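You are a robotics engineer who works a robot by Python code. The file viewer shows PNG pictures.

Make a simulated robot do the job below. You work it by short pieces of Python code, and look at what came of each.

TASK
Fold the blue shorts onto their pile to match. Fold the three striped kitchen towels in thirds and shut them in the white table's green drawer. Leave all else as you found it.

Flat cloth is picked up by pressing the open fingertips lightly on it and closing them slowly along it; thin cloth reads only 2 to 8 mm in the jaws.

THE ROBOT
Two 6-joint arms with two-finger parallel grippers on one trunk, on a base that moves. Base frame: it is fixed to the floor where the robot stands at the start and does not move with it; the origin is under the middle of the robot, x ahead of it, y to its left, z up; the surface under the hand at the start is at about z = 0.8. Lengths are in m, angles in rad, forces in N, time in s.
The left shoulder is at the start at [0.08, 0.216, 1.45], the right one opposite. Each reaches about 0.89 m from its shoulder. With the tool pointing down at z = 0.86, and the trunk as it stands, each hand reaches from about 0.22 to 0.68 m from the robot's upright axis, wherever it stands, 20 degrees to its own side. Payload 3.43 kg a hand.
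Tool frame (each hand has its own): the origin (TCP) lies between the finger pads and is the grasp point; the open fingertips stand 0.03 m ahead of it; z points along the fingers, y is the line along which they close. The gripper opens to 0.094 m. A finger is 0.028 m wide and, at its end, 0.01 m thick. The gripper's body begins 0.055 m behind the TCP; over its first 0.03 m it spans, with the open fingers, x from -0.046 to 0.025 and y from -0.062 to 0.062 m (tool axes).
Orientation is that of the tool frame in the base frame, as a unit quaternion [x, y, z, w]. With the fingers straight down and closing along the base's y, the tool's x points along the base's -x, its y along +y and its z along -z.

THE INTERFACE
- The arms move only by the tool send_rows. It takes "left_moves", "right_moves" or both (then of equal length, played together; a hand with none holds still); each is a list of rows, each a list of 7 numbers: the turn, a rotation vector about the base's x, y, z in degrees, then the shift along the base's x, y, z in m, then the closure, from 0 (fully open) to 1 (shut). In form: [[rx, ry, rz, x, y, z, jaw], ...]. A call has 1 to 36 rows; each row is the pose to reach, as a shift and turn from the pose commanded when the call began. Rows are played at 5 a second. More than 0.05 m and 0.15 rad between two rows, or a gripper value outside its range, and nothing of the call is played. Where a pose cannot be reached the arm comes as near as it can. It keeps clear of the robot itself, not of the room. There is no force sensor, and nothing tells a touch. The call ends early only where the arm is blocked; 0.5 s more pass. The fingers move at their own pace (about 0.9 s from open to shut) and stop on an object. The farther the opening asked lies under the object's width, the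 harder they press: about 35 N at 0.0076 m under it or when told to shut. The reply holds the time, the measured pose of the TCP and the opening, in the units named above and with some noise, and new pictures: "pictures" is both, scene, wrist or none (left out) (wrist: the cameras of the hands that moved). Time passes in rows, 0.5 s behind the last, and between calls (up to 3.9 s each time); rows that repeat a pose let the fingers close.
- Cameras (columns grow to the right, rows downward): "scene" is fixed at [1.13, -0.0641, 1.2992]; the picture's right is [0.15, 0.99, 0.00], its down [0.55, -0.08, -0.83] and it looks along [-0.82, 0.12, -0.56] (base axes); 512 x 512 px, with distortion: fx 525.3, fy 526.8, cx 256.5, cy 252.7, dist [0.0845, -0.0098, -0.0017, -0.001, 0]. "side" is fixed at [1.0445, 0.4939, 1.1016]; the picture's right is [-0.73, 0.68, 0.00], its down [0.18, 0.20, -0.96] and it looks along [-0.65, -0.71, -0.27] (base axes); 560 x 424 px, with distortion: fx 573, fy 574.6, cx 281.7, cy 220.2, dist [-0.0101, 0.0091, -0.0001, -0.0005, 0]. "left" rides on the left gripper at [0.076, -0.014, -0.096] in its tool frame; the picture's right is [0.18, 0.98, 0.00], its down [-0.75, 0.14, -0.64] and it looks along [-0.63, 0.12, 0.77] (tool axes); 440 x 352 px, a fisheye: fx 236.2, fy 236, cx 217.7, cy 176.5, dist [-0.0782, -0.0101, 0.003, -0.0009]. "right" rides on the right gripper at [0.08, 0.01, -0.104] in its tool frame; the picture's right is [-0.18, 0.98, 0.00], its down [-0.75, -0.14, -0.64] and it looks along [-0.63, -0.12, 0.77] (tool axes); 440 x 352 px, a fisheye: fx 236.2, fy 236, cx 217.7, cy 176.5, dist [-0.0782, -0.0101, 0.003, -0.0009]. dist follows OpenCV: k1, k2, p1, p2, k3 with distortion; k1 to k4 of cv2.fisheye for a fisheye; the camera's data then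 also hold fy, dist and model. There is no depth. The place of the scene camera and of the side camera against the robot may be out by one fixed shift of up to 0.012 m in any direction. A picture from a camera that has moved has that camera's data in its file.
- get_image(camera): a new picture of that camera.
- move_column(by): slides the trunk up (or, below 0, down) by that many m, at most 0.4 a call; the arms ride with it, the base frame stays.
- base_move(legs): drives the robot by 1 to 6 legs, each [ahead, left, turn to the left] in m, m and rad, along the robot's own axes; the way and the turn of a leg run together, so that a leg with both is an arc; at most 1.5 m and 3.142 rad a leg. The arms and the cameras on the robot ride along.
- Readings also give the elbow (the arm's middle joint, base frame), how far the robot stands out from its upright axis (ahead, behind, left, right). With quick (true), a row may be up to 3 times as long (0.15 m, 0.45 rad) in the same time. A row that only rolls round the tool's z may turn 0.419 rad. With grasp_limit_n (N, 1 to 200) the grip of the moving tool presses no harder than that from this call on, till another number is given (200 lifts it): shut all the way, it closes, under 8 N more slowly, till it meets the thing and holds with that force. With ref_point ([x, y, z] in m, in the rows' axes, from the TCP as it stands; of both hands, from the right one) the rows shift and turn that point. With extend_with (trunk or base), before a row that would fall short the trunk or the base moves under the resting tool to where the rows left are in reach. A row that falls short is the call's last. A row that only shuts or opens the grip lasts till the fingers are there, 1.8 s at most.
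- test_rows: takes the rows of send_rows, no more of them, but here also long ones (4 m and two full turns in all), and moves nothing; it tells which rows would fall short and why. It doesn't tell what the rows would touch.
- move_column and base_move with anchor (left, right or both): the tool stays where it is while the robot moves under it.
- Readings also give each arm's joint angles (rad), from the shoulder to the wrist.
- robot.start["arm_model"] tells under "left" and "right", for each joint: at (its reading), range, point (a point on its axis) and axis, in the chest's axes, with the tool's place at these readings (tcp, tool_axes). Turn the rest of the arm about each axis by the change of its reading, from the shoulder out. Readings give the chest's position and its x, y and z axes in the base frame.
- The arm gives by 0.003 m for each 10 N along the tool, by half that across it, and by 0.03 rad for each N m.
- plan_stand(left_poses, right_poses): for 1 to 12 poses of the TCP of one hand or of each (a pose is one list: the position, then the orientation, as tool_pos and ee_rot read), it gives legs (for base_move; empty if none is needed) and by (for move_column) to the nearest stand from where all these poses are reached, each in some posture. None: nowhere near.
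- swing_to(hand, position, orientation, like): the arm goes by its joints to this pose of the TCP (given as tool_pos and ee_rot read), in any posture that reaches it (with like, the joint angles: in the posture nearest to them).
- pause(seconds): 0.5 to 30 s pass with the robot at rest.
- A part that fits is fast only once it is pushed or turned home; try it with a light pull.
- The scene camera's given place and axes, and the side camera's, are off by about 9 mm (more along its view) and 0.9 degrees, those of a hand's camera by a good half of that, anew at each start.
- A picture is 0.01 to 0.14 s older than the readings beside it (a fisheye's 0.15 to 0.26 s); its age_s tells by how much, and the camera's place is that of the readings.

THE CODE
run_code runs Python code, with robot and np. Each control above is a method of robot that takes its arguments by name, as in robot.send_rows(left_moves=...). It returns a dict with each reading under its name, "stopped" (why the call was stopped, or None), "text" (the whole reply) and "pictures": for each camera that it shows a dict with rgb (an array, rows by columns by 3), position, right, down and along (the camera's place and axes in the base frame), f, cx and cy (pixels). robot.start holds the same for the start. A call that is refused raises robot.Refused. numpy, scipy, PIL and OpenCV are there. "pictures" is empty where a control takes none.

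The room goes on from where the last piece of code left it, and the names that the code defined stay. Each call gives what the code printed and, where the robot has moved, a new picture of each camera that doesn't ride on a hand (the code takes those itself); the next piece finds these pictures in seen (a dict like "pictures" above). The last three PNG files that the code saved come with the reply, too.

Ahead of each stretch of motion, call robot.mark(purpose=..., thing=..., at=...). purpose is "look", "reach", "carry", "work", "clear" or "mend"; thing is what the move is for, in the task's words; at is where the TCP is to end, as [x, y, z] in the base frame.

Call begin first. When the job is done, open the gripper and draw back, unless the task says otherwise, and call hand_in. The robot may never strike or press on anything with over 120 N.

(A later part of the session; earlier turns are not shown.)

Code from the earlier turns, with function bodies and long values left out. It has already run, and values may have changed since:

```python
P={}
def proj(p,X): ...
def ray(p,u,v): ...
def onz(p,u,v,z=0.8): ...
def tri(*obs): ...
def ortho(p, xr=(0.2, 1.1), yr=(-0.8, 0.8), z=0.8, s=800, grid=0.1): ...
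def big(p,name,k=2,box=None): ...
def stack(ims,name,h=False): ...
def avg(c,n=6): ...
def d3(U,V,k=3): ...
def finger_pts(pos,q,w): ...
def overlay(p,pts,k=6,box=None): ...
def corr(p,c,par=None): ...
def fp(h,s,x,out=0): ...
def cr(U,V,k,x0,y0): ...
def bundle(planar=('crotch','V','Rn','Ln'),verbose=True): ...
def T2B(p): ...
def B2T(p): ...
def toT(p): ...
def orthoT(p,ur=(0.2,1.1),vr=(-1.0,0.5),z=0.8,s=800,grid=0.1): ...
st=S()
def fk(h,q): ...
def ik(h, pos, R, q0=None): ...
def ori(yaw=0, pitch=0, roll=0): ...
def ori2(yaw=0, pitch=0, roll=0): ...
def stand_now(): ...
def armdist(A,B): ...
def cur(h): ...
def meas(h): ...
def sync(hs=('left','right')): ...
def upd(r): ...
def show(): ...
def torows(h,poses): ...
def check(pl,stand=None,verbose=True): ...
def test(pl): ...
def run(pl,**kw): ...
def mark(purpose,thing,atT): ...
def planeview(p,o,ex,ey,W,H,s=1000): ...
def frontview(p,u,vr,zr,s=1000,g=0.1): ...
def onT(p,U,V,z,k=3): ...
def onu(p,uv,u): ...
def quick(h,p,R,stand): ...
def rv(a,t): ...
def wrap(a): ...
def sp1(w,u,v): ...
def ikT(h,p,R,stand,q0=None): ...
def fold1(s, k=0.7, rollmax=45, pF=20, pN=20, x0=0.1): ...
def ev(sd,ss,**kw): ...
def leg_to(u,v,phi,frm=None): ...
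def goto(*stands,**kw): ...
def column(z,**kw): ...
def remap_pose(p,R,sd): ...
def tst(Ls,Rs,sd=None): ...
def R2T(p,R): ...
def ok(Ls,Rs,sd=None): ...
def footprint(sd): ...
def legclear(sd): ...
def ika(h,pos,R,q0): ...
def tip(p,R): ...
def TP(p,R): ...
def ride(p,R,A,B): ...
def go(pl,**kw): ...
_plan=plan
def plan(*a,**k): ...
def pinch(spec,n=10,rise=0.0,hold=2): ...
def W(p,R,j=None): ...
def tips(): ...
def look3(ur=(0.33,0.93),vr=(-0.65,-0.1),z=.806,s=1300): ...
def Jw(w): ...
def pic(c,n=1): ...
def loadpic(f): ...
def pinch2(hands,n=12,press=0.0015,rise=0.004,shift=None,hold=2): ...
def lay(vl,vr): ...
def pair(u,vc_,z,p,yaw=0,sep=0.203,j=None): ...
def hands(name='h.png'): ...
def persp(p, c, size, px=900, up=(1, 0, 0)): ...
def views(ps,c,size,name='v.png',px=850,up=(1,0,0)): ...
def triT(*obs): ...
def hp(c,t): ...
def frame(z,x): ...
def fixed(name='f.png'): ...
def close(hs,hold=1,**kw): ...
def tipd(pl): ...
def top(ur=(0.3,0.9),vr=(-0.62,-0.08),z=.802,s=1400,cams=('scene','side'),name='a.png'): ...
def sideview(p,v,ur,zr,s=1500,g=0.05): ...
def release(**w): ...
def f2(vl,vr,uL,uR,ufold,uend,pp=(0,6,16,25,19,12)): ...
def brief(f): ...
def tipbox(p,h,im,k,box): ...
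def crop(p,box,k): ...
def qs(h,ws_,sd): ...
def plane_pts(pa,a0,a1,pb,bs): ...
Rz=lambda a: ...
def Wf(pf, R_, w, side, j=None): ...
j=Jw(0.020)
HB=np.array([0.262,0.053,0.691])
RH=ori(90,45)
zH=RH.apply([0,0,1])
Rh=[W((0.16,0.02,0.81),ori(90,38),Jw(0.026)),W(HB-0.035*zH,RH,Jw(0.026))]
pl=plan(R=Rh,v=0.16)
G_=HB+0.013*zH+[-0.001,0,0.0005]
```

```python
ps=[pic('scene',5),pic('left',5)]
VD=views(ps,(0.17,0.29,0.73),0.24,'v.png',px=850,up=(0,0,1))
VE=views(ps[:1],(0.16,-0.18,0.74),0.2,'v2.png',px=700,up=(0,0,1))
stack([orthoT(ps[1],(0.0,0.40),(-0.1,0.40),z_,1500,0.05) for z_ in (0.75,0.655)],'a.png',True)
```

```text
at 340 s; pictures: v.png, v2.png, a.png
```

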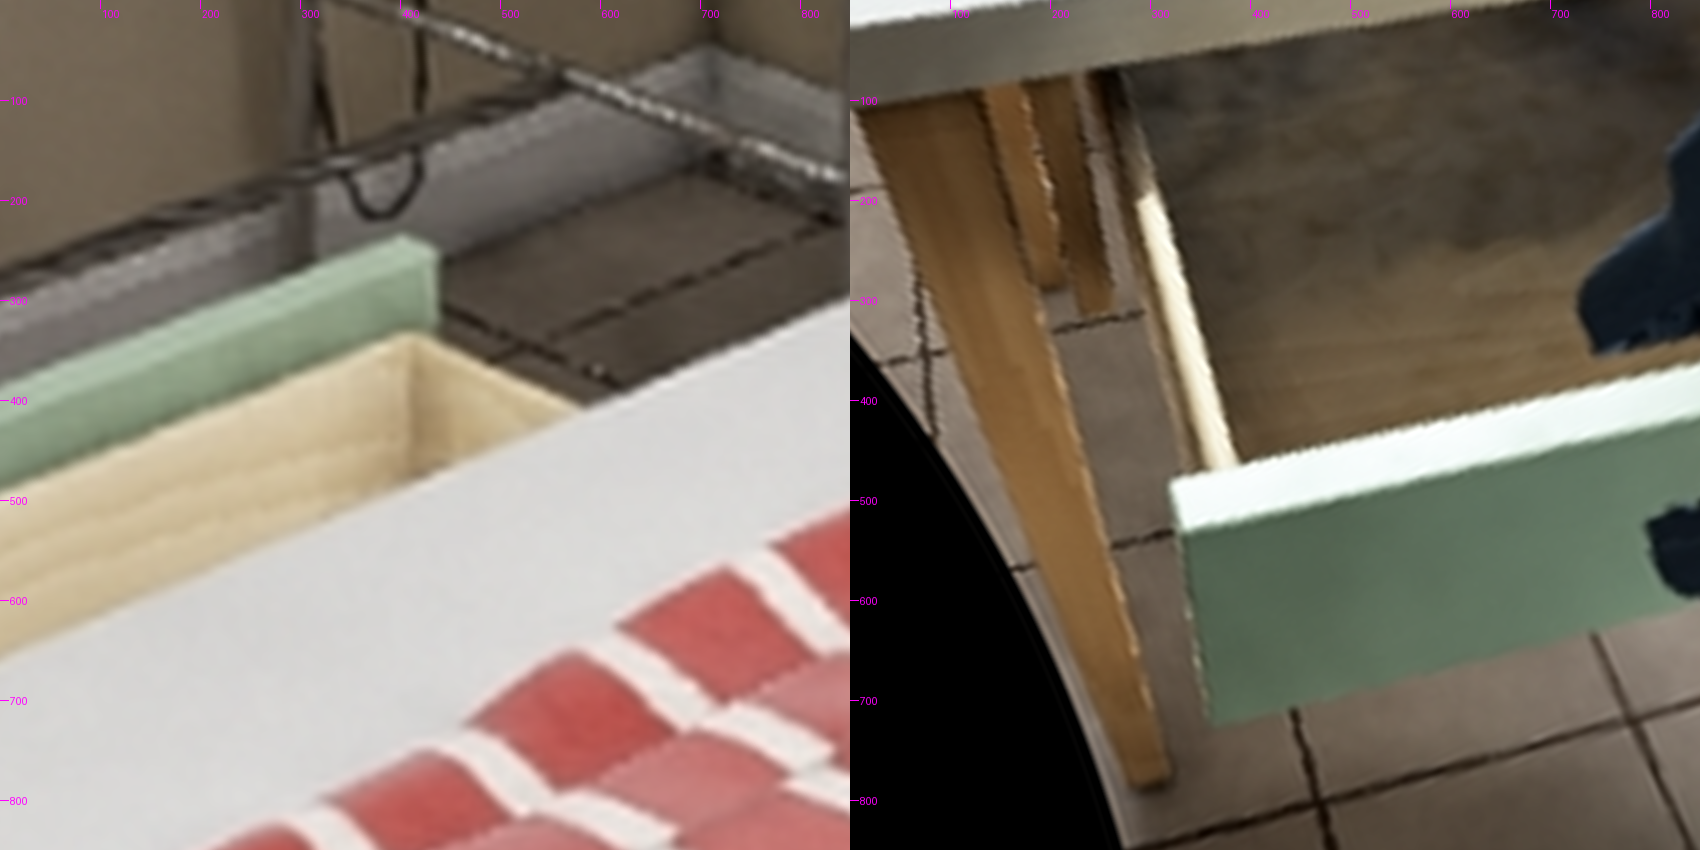

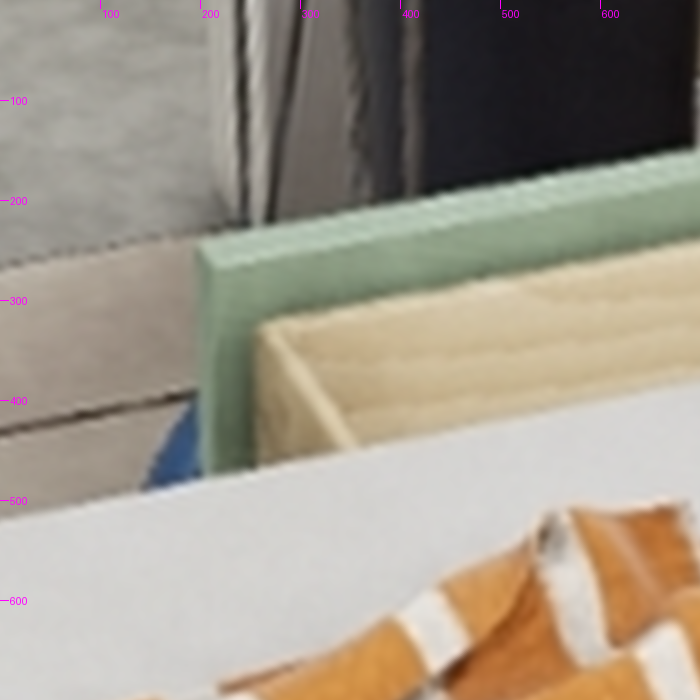

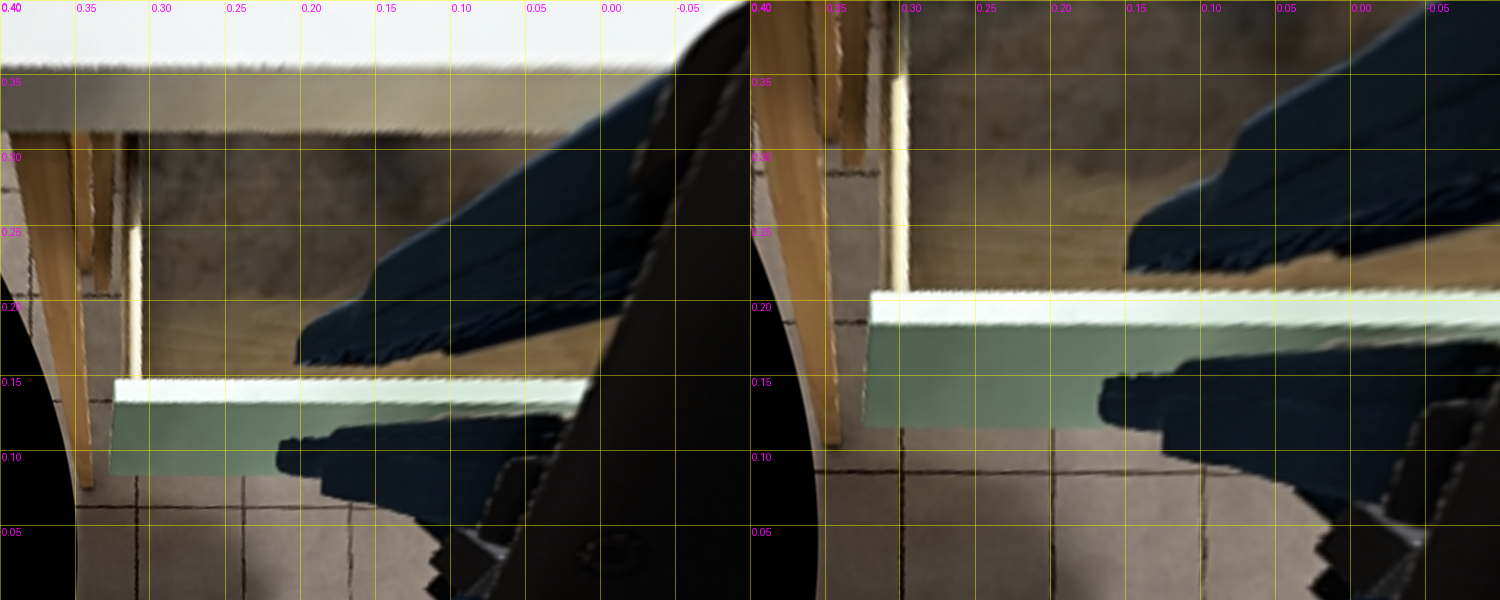

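```python
print('front top outer',triT((VD[0],403,235),(VD[1],332,530)))
print('front top inner',triT((VD[0],440,252),(VD[1],320,481)))
def atu(p,uv,u):
    pT=toT(p); r=ray(pT,*uv); o=np.array(pT['position']); return o+r*(u-o[0])/r[0]
def atv(p,uv,v):
    pT=toT(p); r=ray(pT,*uv); o=np.array(pT['position']); return o+r*(v-o[1])/r[1]
def atz(p,uv,z):
    pT=toT(p); r=ray(pT,*uv); o=np.array(pT['position']); return o+r*(z-o[2])/r[2]
for uv in [(403,334),(412,342),(412,478)]:
    print(uv,atu(VD[0],uv,0.142).round(4),atu(VD[0],uv,0.15).round(4))
print(atu(VE[0],(257,322),0.142),atu(VE[0],(275,335),0.15),atu(VE[0],(210,268),0.142))
```

```text
front top outer (array([0.1249, 0.3236, 0.7637]), [0.0001, 0.0001])
front top inner (array([0.1394, 0.324 , 0.7628]), [0.0004, 0.0004])
(403, 334) [0.142  0.3076 0.7429] [0.15   0.3002 0.7481]
(412, 342) [0.142  0.3111 0.7393] [0.15   0.3037 0.7444]
(412, 478) [0.142  0.3111 0.6953] [0.15   0.3037 0.7008]
[ 0.142  -0.2017  0.7435] [ 0.15   -0.199   0.7431] [ 0.142  -0.2155  0.7642]
at 340 s; pictures: none, as the robot has not moved
```

```python
def Hpose(travel,pitch):
    R_=ori(90,pitch); return W(HB+[-0.001-travel,0,0.0005]+0.013*R_.apply([0,0,1]),R_)
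pl=plan(R=[Hpose(0.245,35)],v=0.08); check(pl)
print(tst([W(*( (tip(*cur('left')[:2]),cur('left')[1]) ),0.8)] if False else [(*cur('left')[:2],0.8)]*2,[(*Hpose(0.245,35)[:2],1.0),(*Hpose(0.287,28)[:2],1.0)]))
mark('work','green drawer',Hpose(0.287,28)[0])
if go(pl) is not False:
    e=meas('right')[0]-cur('right')[0]; print(e)
    if e[0]<0.007:
        go(plan(R=[Hpose(0.287,28)],v=0.04))
hands()
```

```text
rows 8 ik err [0. 0.] at [0 0] arm dist 0.239 at 0 elbow z 0.927 dq 0.04 
  end q {'left': array([-0.4 , -0.2 ,  0.  ,  2.41, -0.17, -1.82, -1.23]), 'right': array([-0.74, -0.43,  0.  ,  1.89, -0.47, -1.04, -0.67])}
every row is in reach
every row is in reach
t 341.7 stopped None stand [-0.3335  0.1374  0.0295  1.2896]
left T [0.0536 0.2593 0.8988] err [ 0.0027  0.0002 -0.0015] rot err 0.2 w 0.0198 q [-0.39 -0.18  0.    2.4  -0.16 -1.82 -1.25]
right T [0.0102 0.0521 0.7049] err [ 0.0039 -0.0009 -0.0005] rot err 0.7 w 0.0099 q [-0.72 -0.42  0.    1.88 -0.47 -1.03 -0.7 ]
[ 0.0039 -0.0009 -0.0005]
every row is in reach
t 343.5 stopped None stand [-0.3335  0.1374  0.0295  1.2896]
left T [0.0535 0.2591 0.8988] err [ 0.0026 -0.     -0.0015] rot err 0.2 w 0.0198 q [-0.39 -0.18  0.    2.4  -0.16 -1.82 -1.25]
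right T [-0.0312  0.052   0.7063] err [ 0.0028 -0.001  -0.0002] rot err 0.8 w 0.0099 q [-0.8  -0.46  0.    1.96 -0.38 -1.17 -0.69]
at 344 s; pictures: scene, side, h.png
```

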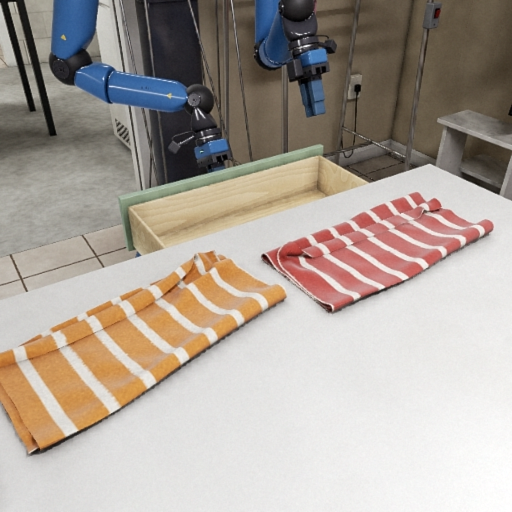

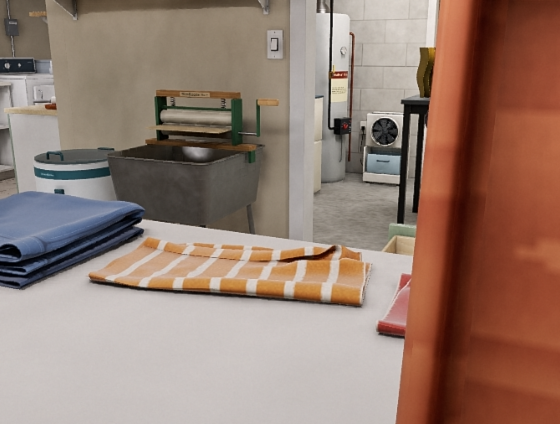

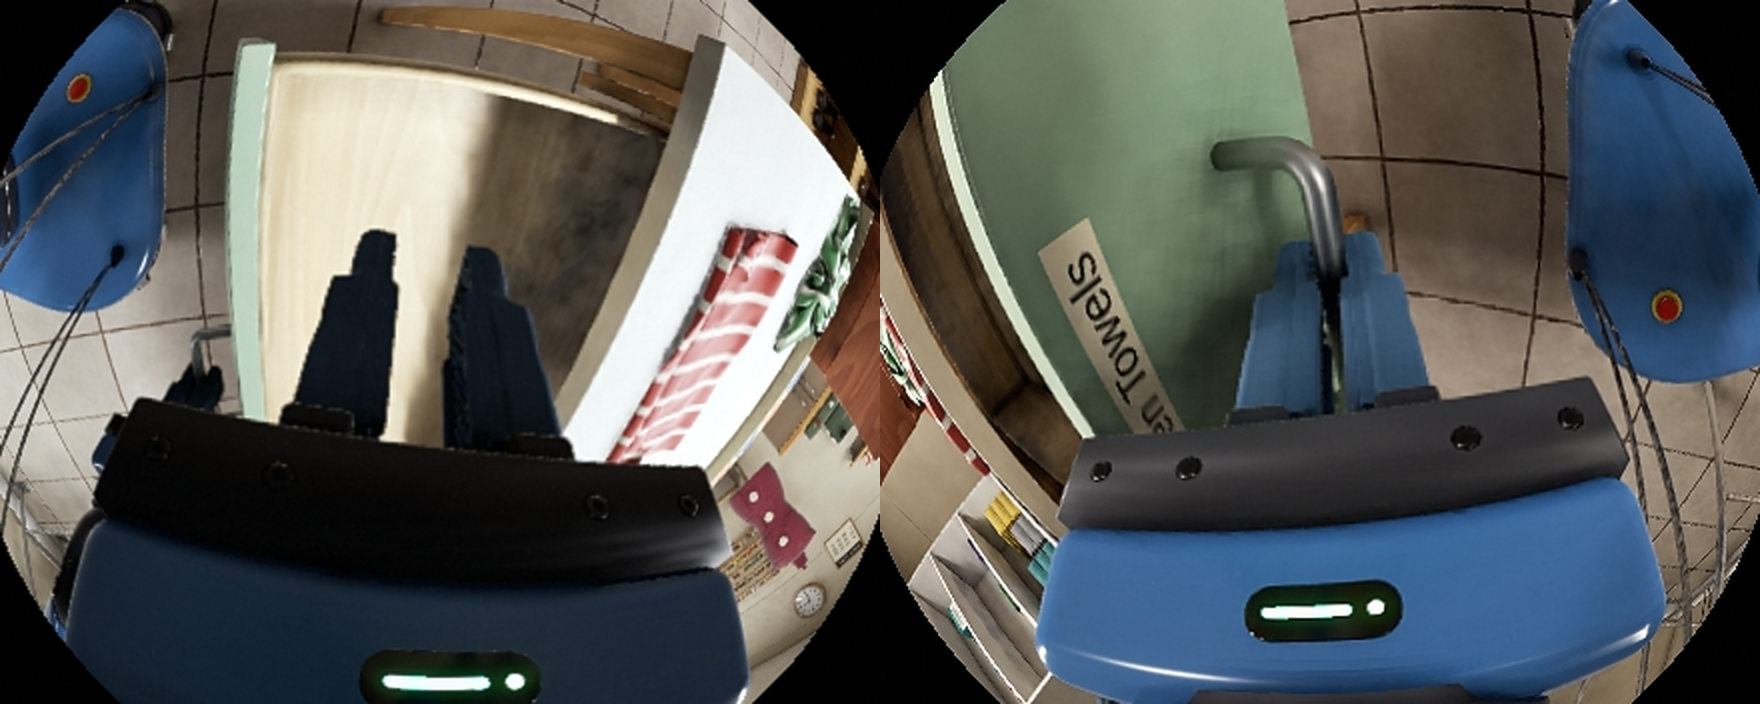

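```python
ps=[pic('scene',6)]
VD=views(ps,(0.06,0.27,0.70),0.22,'v.png',px=800,up=(0,0,1))
stack([frontview(ps[0],0.032,(-0.25,0.36),(0.62,0.79),2200,0.02)],'a.png')
```

```text
at 344 s; pictures: v.png, a.png
```

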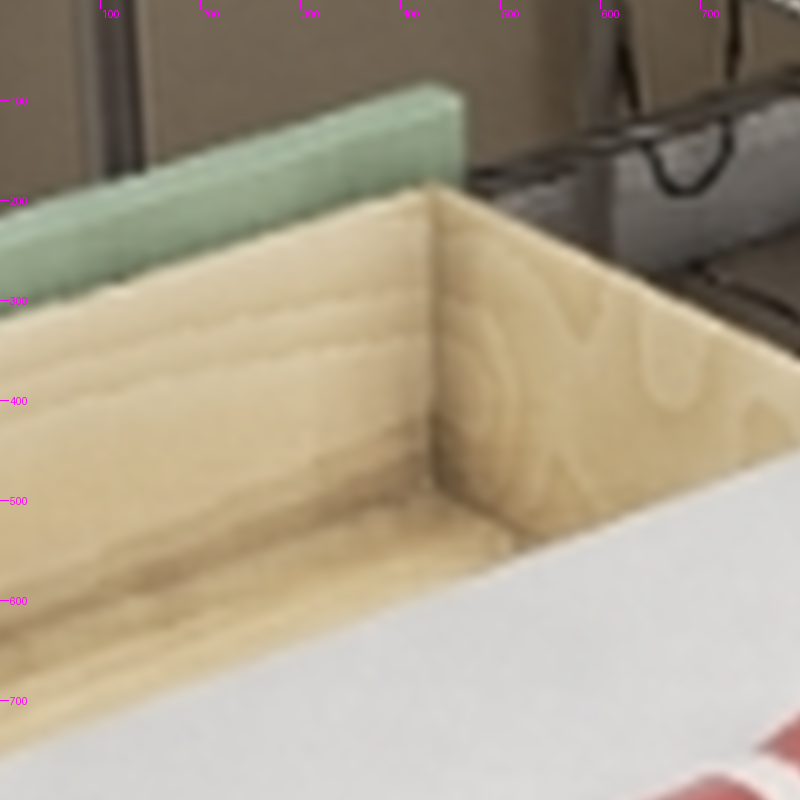

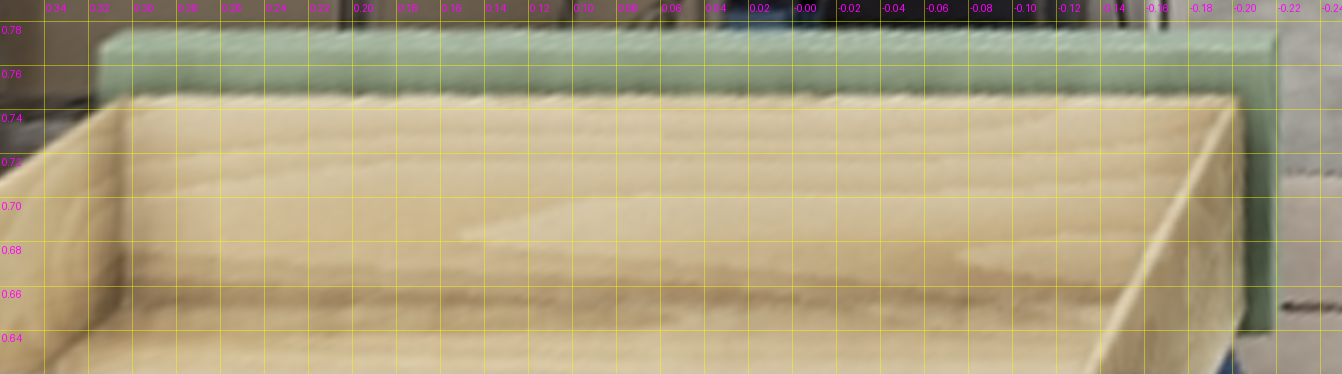

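```python
mark('clear','green drawer',(-0.04,0.05,0.78))
release(right=0.026)
pH,RHn=cur('right')[:2]; tH=pH+RHn.apply([0,0,0.03])
mark('reach','red kitchen towel',(0.565,-0.055,0.86))
Rh=[W(tH-0.045*RHn.apply([0,0,1]),RHn),W((-0.025,0.035,0.80),ori(90,27)),W((0.12,0.01,0.89),ori(90,25),Jw(0.034)),W((0.365,-0.003,0.94),ori(90,20),Jw(0.034))]
Lh=[W((0.075,0.262,0.875),ori(-90,24)),W((0.11,0.268,0.885),ori(-90,24)),W((0.21,0.278,0.915),ori(-90,23),Jw(0.034)),W((0.352,0.289,0.94),ori(-90,20),Jw(0.034))]
pl=plan(L=Lh,R=Rh,v=0.18); check(pl)
if go(pl) is not False:
    goto((-0.16,0.085,0.0)); column(1.22); tips(); hands()
    ps=[pic('scene',3),P['left'],P['right']]
    stack([orthoT(ps[1],(0.46,0.64),(0.14,0.32),0.81,3500,0.01),orthoT(ps[2],(0.46,0.64),(-0.14,0.04),0.81,3500,0.01)],'a.png',True)
```

```text
t 344.5 stopped None stand [-0.3336  0.1375  0.0295  1.2896]
left T [0.0531 0.2596 0.899 ] err [ 0.0022  0.0005 -0.0013] rot err 0.2 w 0.0198 q [-0.39 -0.18  0.    2.4  -0.16 -1.82 -1.25]
right T [-0.0321  0.0533  0.7057] err [ 0.0019  0.0003 -0.0008] rot err 0.5 w 0.0258 q [-0.8  -0.46  0.    1.95 -0.38 -1.17 -0.68]
rows 19 ik err [0. 0.] at [0 0] arm dist 0.266 at 3 elbow z 0.925 dq 0.13 
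  end q {'left': array([-0.12,  0.63,  0.  ,  1.52, -0.04, -1.8 , -1.47]), 'right': array([-0.14,  0.67,  0.  ,  1.45, -0.05, -1.77, -1.45])}
every row is in reach
t 348.7 stopped None stand [-0.3335  0.1374  0.0295  1.2896]
left T [0.344  0.2897 0.9667] err [ 0.0022  0.0007 -0.0015] rot err 0.3 w 0.0334 q [-0.12  0.65  0.    1.48 -0.04 -1.79 -1.47]
right T [ 0.3572 -0.0024  0.9676] err [ 0.0024  0.0006 -0.0006] rot err 0.4 w 0.0338 q [-0.14  0.69  0.    1.41 -0.05 -1.76 -1.45]
[[0.17352827654170452, -0.05241130666854901, -0.0005145876354208379]] None
t 350.9 stopped None stand [-0.1635  0.0828  0.1441  1.2896]
left T [0.518  0.2364 0.9662] err [0. 0. 0.] rot err 0.0 w 0.0334 q [-0.12  0.65  0.    1.48 -0.04 -1.79 -1.47]
right T [ 0.5309 -0.0557  0.9662] err [0. 0. 0.] rot err 0.0 w 0.0338 q [-0.14  0.68  0.    1.41 -0.05 -1.76 -1.45]
t 352.3 stopped None stand [-0.1639  0.0828  0.1441  1.2201]
left T [0.5167 0.2372 0.8977] err [0. 0. 0.] rot err 0.0 w 0.0334 q [-0.12  0.65  0.    1.48 -0.04 -1.79 -1.47]
right T [ 0.5299 -0.0548  0.8985] err [0. 0. 0.] rot err 0.0 w 0.0338 q [-0.14  0.69  0.    1.41 -0.05 -1.76 -1.45]
left tip [0.5268 0.2372 0.8695] z [ 0.3366 -0.0021 -0.9416] y [ 0.9416 -0.0024  0.3366]
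right tip [ 0.54   -0.0549  0.8703] z [ 0.3367 -0.0014 -0.9416] y [-0.9416 -0.002  -0.3367]
at 352 s; pictures: scene, side, h.png, a.png
```

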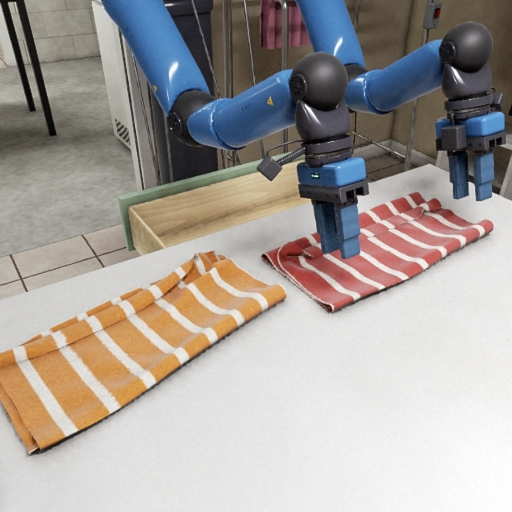

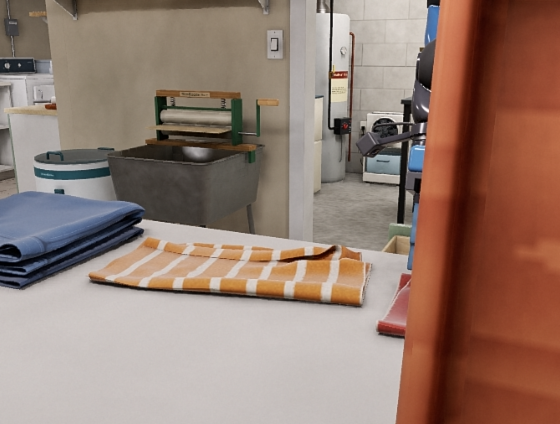

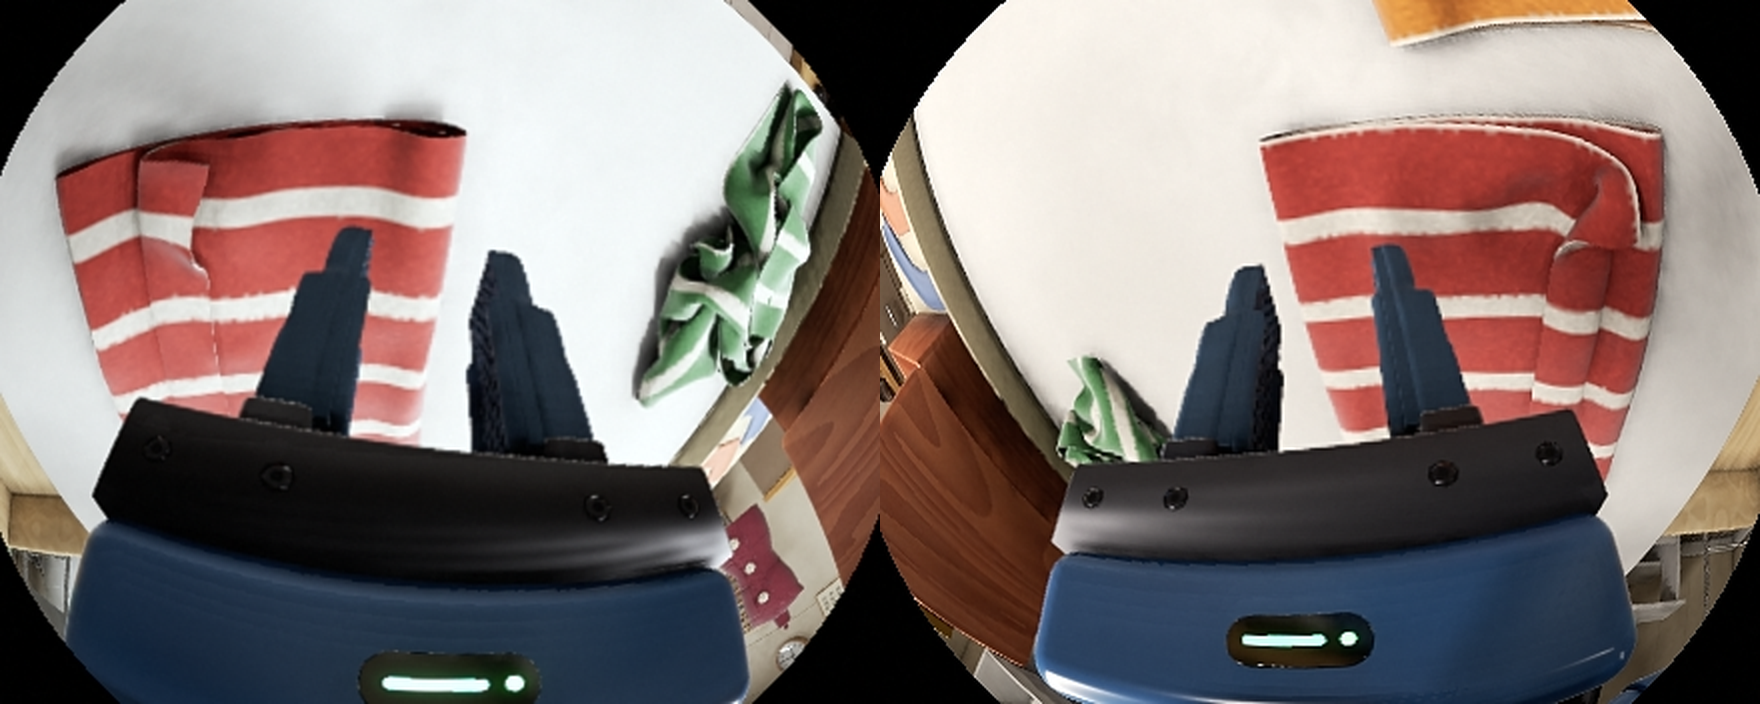

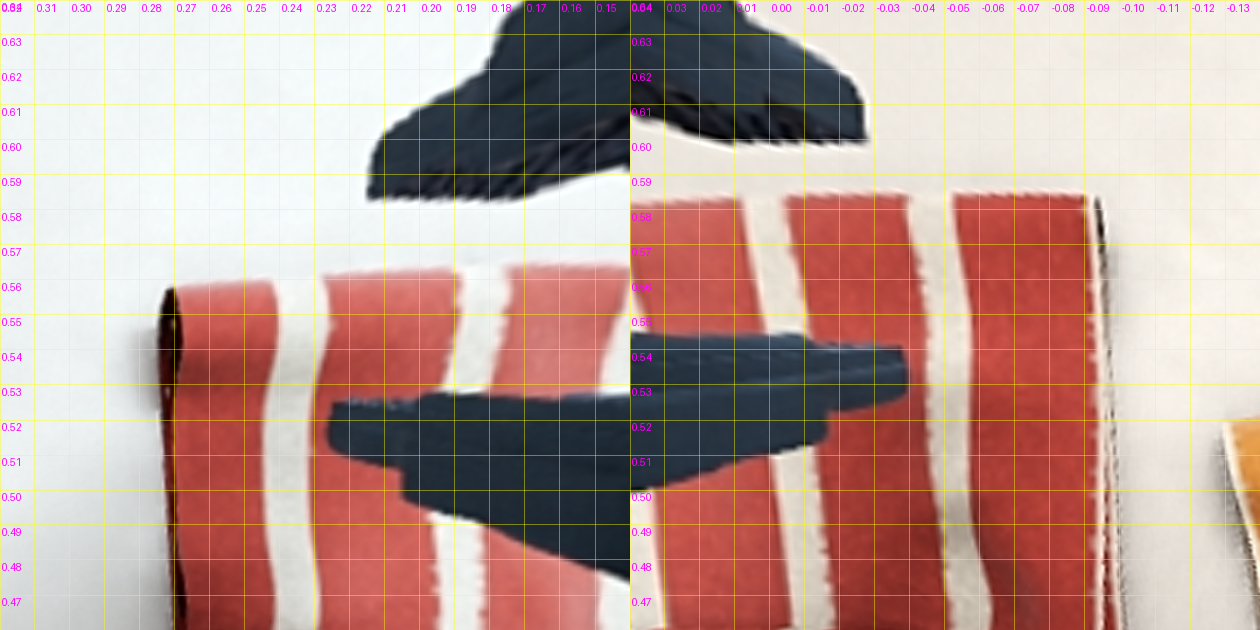

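```python
j=Jw(0.040)
Lh=[W((0.540,0.240,0.84),ori(-86,3),j),W((0.541,0.240,0.8035),ori(-86,-3),j)]
Rh=[W((0.565,-0.058,0.84),ori(90,4),j),W((0.567,-0.058,0.8040),ori(90,-1.5),j)]
pl=plan(L=Lh,R=Rh,v=0.08); check(pl)
if go(pl) is not False:
    tips(); hands()
```

```text
rows 8 ik err [0.     0.0036] at [0 7] arm dist 0.293 at 0 elbow z 0.956 dq 0.21 
  end q {'left': array([-0.09,  0.98,  0.  ,  0.68,  0.  , -1.71, -1.41]), 'right': array([-0.11,  1.13,  0.  ,  0.37,  0.  , -1.53, -1.46])}
every row is in reach
t 354.4 stopped None stand [-0.164   0.0829  0.1441  1.2214]
left T [0.5423 0.2399 0.8334] err [-0.0003 -0.0001 -0.0001] rot err 0.3 w 0.0395 q [-0.1   0.98  0.    0.67  0.   -1.7  -1.4 ]
right T [ 0.5658 -0.0585  0.8338] err [-0.0019 -0.0005 -0.0002] rot err 0.4 w 0.0395 q [-0.11  1.23  0.    0.16  0.   -1.41 -1.46]
left tip [0.5407 0.24   0.8034] z [-0.0523  0.0044 -0.9986] y [ 0.996   0.0727 -0.0518]
right tip [ 0.5653 -0.0585  0.8038] z [-0.0189 -0.0005 -0.9998] y [-0.9998  0.      0.0189]
at 354 s; pictures: scene, side, h.png
```

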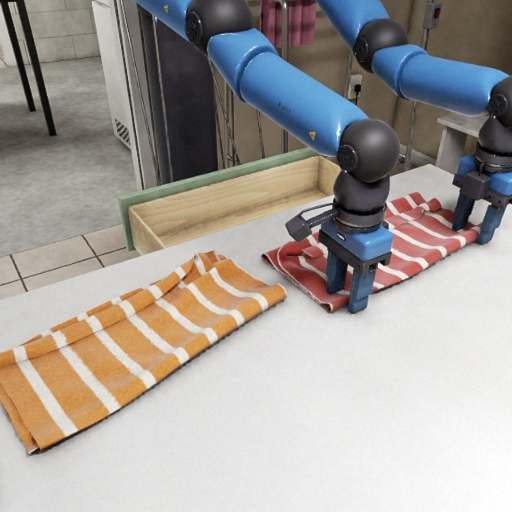

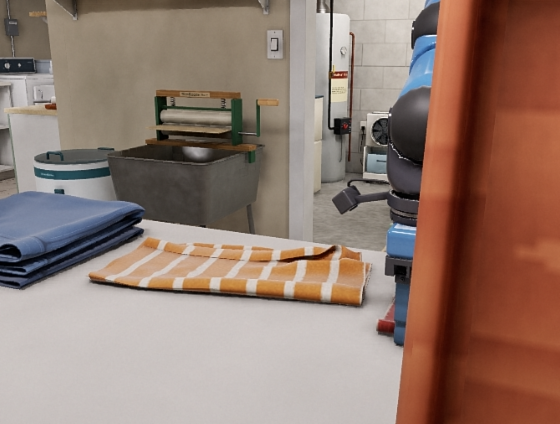

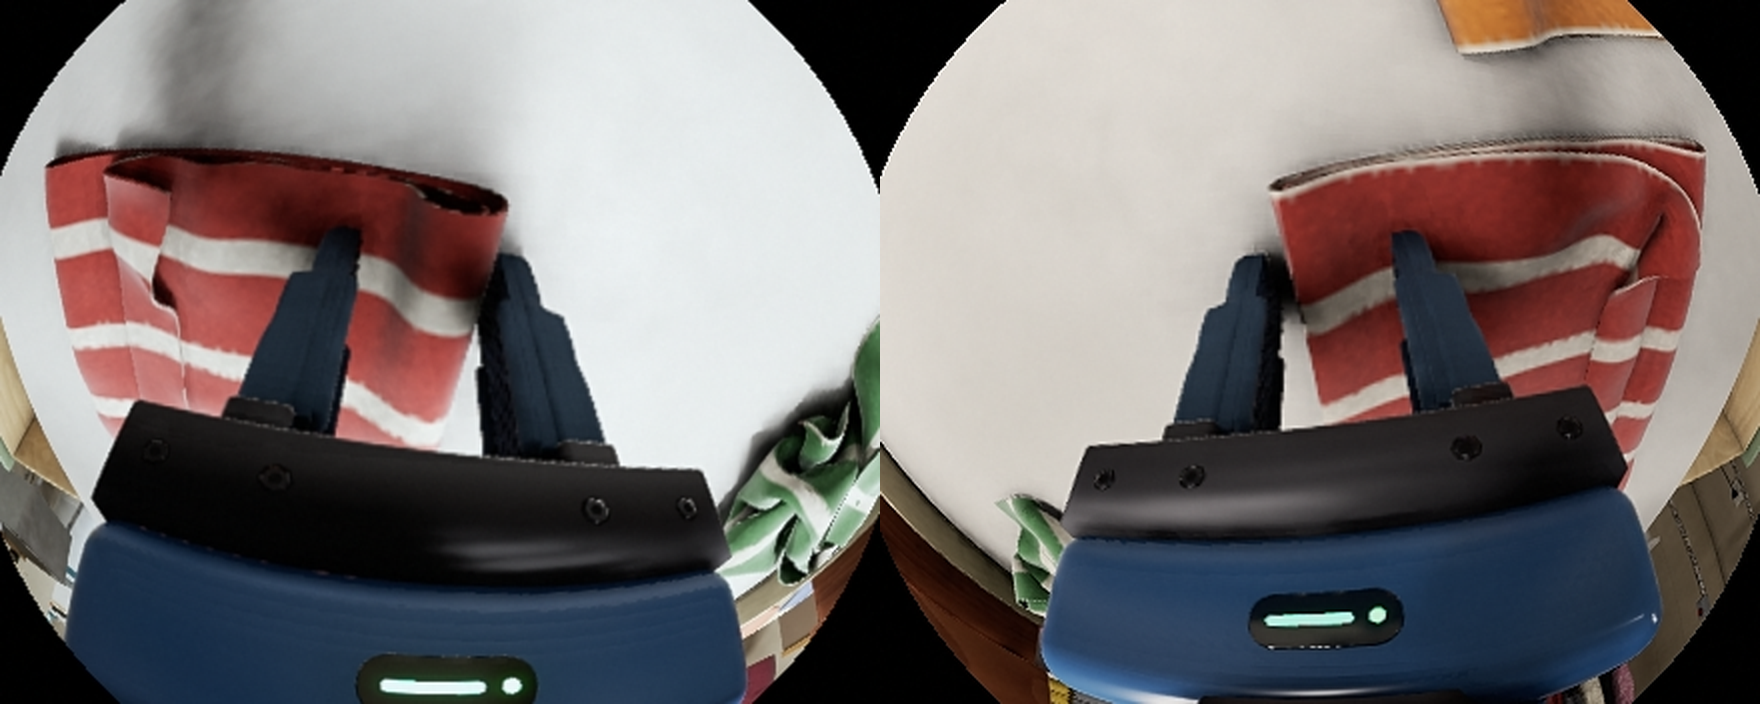

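```python
run(pinch2(['left','right'],n=10,press=0.0024,rise=0.005,hold=2)); tips()
hands()
```

```text
t 354.9 stopped None stand [-0.164   0.0829  0.1441  1.2215]
left T [0.5426 0.2399 0.8322] err [ 0.     -0.0001 -0.0039] rot err 0.2 w 0.0395 q [-0.1   0.98  0.    0.66  0.   -1.69 -1.4 ]
right T [ 0.5653 -0.0585  0.8338] err [-0.0025 -0.0005 -0.0028] rot err 0.4 w 0.0395 q [-0.11  1.23  0.    0.14  0.   -1.4  -1.46]
left tip [0.5411 0.24   0.8022] z [-0.0511  0.0028 -0.9987] y [ 0.9961  0.0727 -0.0508]
right tip [ 0.5647 -0.0585  0.8038] z [-0.0189 -0.0005 -0.9998] y [-0.9998  0.      0.0189]
at 355 s; pictures: scene, side, h.png
```

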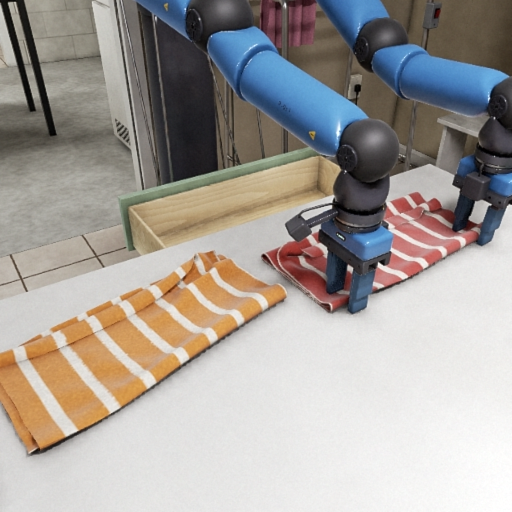

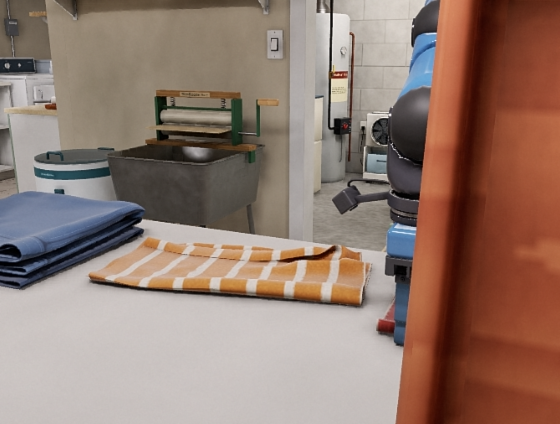

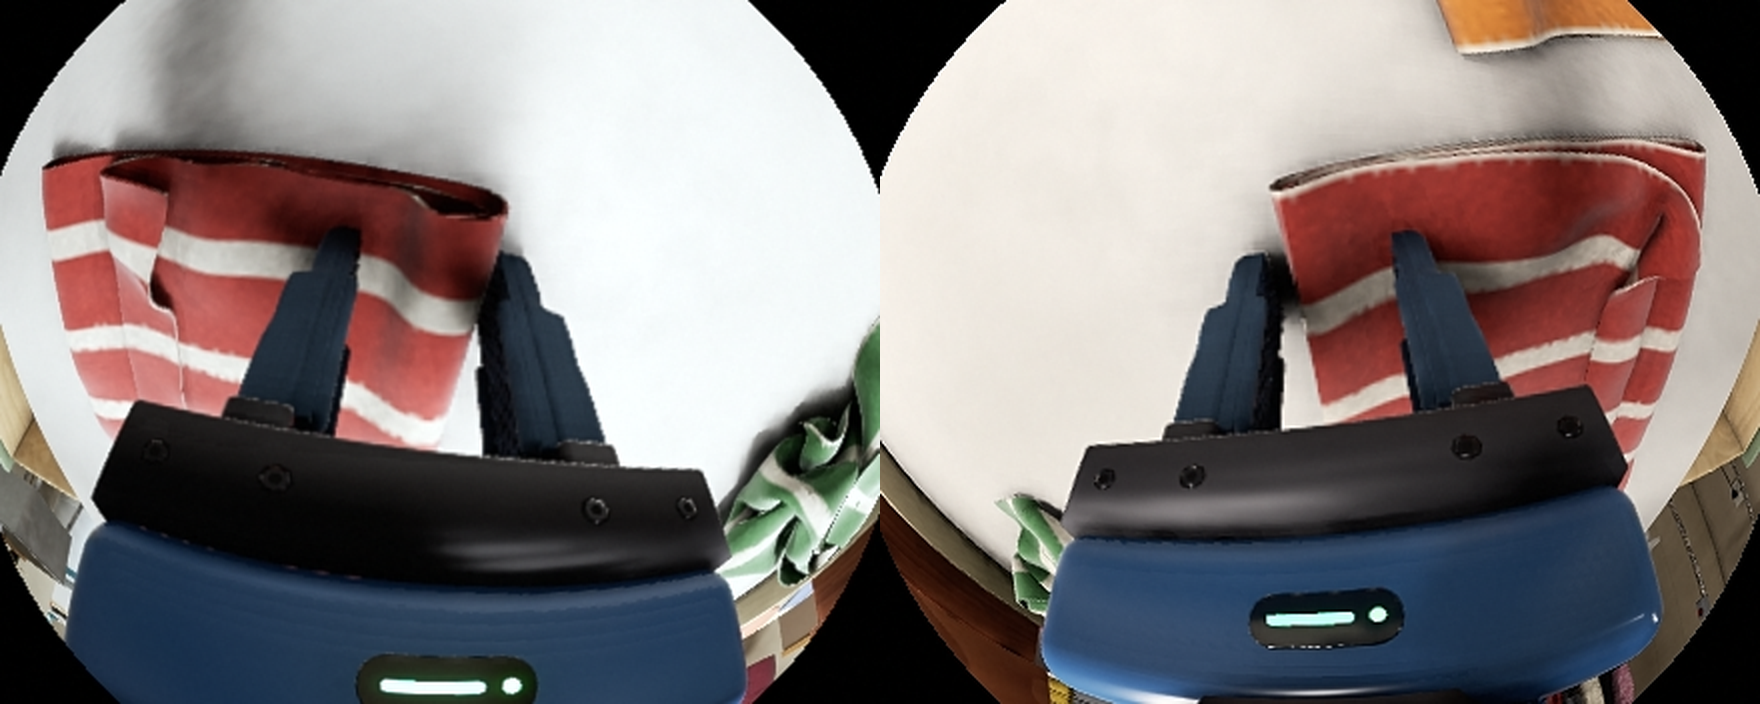

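```python
print(st.r['text'][:900]); brief(sync); print(st.jaw)
```

```text
clock: 354.9
left_tool_pos: [0.4057, 0.4329, 0.8322]
left_ee_rot: [0.521, 0.853, -0.02, -0.016]
left_width: 0.0395
left_joint angles: [-0.096, 0.984, 0.0, 0.656, 0.002, -1.691, -1.403]
left_elbow: [0.111, 0.34, 1.052]
right_tool_pos: [0.5432, 0.1671, 0.8338]
right_ee_rot: [0.834, -0.552, -0.005, 0.008]
right_width: 0.0395
right_joint angles: [-0.11, 1.234, 0.0, 0.14, 0.0, -1.395, -1.461]
right_elbow: [0.282, 0.02, 1.137]
right hand out of reach, approached as far as the arm can: row 1 (row 1: the arm is stretched; short by 0.004 m and 0.0 rad)
left joints allow a turn about the tool's z of: [1.571, -4.363]
right joints allow a turn about the tool's z of: [4.363, -1.396]
trunk travel left (down, up): [-0.552, 0.288]
robot x, y, heading: [-0.1833, 0.0122, 0.404]
stands out: [0.78, 0.4, 0.35, 0.33]
chest position: [-0.1853, 0.0131, 1.2215]
chest axes: [[0.92, 0.3919, 0.0002], [-0.3919, 0.92
hs get to L2 =>h; np array + NULL|self st r h '_tool_pos' + binary call Rot from_quat + NULL|self st r h '_ee_rot' + binary call build st cmd h =>; to L1 end pop None
{'left': 1.0, 'right': 1.0}
at 355 s; pictures: none, as the robot has not moved
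```

```python
import inspect
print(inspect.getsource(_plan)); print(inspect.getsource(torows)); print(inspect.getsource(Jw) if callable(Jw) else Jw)
sync(['left','right']); st.jaw['left']=st.jaw['right']=Jw(0.040)
show(); tips()
hands('h.png'); fixed('f.png')
stack([orthoT(pic('scene'),(-0.05,0.75),(-0.62,0.42),0.805,1100,0.05)],'o.png')
```

```text
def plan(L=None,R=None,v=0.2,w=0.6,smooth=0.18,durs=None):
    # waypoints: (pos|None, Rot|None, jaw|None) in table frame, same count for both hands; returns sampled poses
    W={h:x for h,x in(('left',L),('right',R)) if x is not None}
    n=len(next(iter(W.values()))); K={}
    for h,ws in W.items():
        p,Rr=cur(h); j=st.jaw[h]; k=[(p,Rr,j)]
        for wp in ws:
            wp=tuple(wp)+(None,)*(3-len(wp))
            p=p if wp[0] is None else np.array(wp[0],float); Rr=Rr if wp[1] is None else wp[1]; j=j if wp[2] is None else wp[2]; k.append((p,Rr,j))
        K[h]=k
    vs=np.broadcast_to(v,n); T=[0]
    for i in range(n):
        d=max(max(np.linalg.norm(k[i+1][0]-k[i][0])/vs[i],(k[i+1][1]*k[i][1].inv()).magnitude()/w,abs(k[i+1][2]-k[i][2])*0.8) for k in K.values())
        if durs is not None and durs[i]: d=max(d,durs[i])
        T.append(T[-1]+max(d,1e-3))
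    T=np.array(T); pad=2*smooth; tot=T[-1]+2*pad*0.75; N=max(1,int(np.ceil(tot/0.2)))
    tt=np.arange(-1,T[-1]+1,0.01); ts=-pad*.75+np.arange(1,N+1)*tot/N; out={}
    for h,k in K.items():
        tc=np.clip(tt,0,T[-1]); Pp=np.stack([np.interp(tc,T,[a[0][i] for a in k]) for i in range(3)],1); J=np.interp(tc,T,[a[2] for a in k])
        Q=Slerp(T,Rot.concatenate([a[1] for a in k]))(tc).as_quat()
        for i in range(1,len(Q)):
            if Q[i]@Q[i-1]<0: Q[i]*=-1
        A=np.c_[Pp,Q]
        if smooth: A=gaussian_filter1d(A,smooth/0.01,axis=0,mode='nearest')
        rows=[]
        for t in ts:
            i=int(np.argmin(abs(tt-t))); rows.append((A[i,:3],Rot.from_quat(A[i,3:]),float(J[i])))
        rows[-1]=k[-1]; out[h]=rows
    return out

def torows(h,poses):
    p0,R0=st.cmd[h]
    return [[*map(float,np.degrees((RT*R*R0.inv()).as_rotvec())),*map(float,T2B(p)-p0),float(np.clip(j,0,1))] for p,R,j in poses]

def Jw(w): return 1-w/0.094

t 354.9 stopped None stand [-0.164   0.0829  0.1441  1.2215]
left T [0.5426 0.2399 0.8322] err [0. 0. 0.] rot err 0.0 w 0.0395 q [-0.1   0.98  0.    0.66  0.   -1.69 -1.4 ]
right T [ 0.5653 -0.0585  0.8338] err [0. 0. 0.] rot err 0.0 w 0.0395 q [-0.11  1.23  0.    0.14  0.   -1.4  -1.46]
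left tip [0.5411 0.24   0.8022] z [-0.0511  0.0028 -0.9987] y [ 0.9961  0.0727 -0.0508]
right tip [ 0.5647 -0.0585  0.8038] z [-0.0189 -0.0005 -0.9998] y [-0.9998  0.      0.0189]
at 355 s; pictures: h.png, f.png, o.png
```

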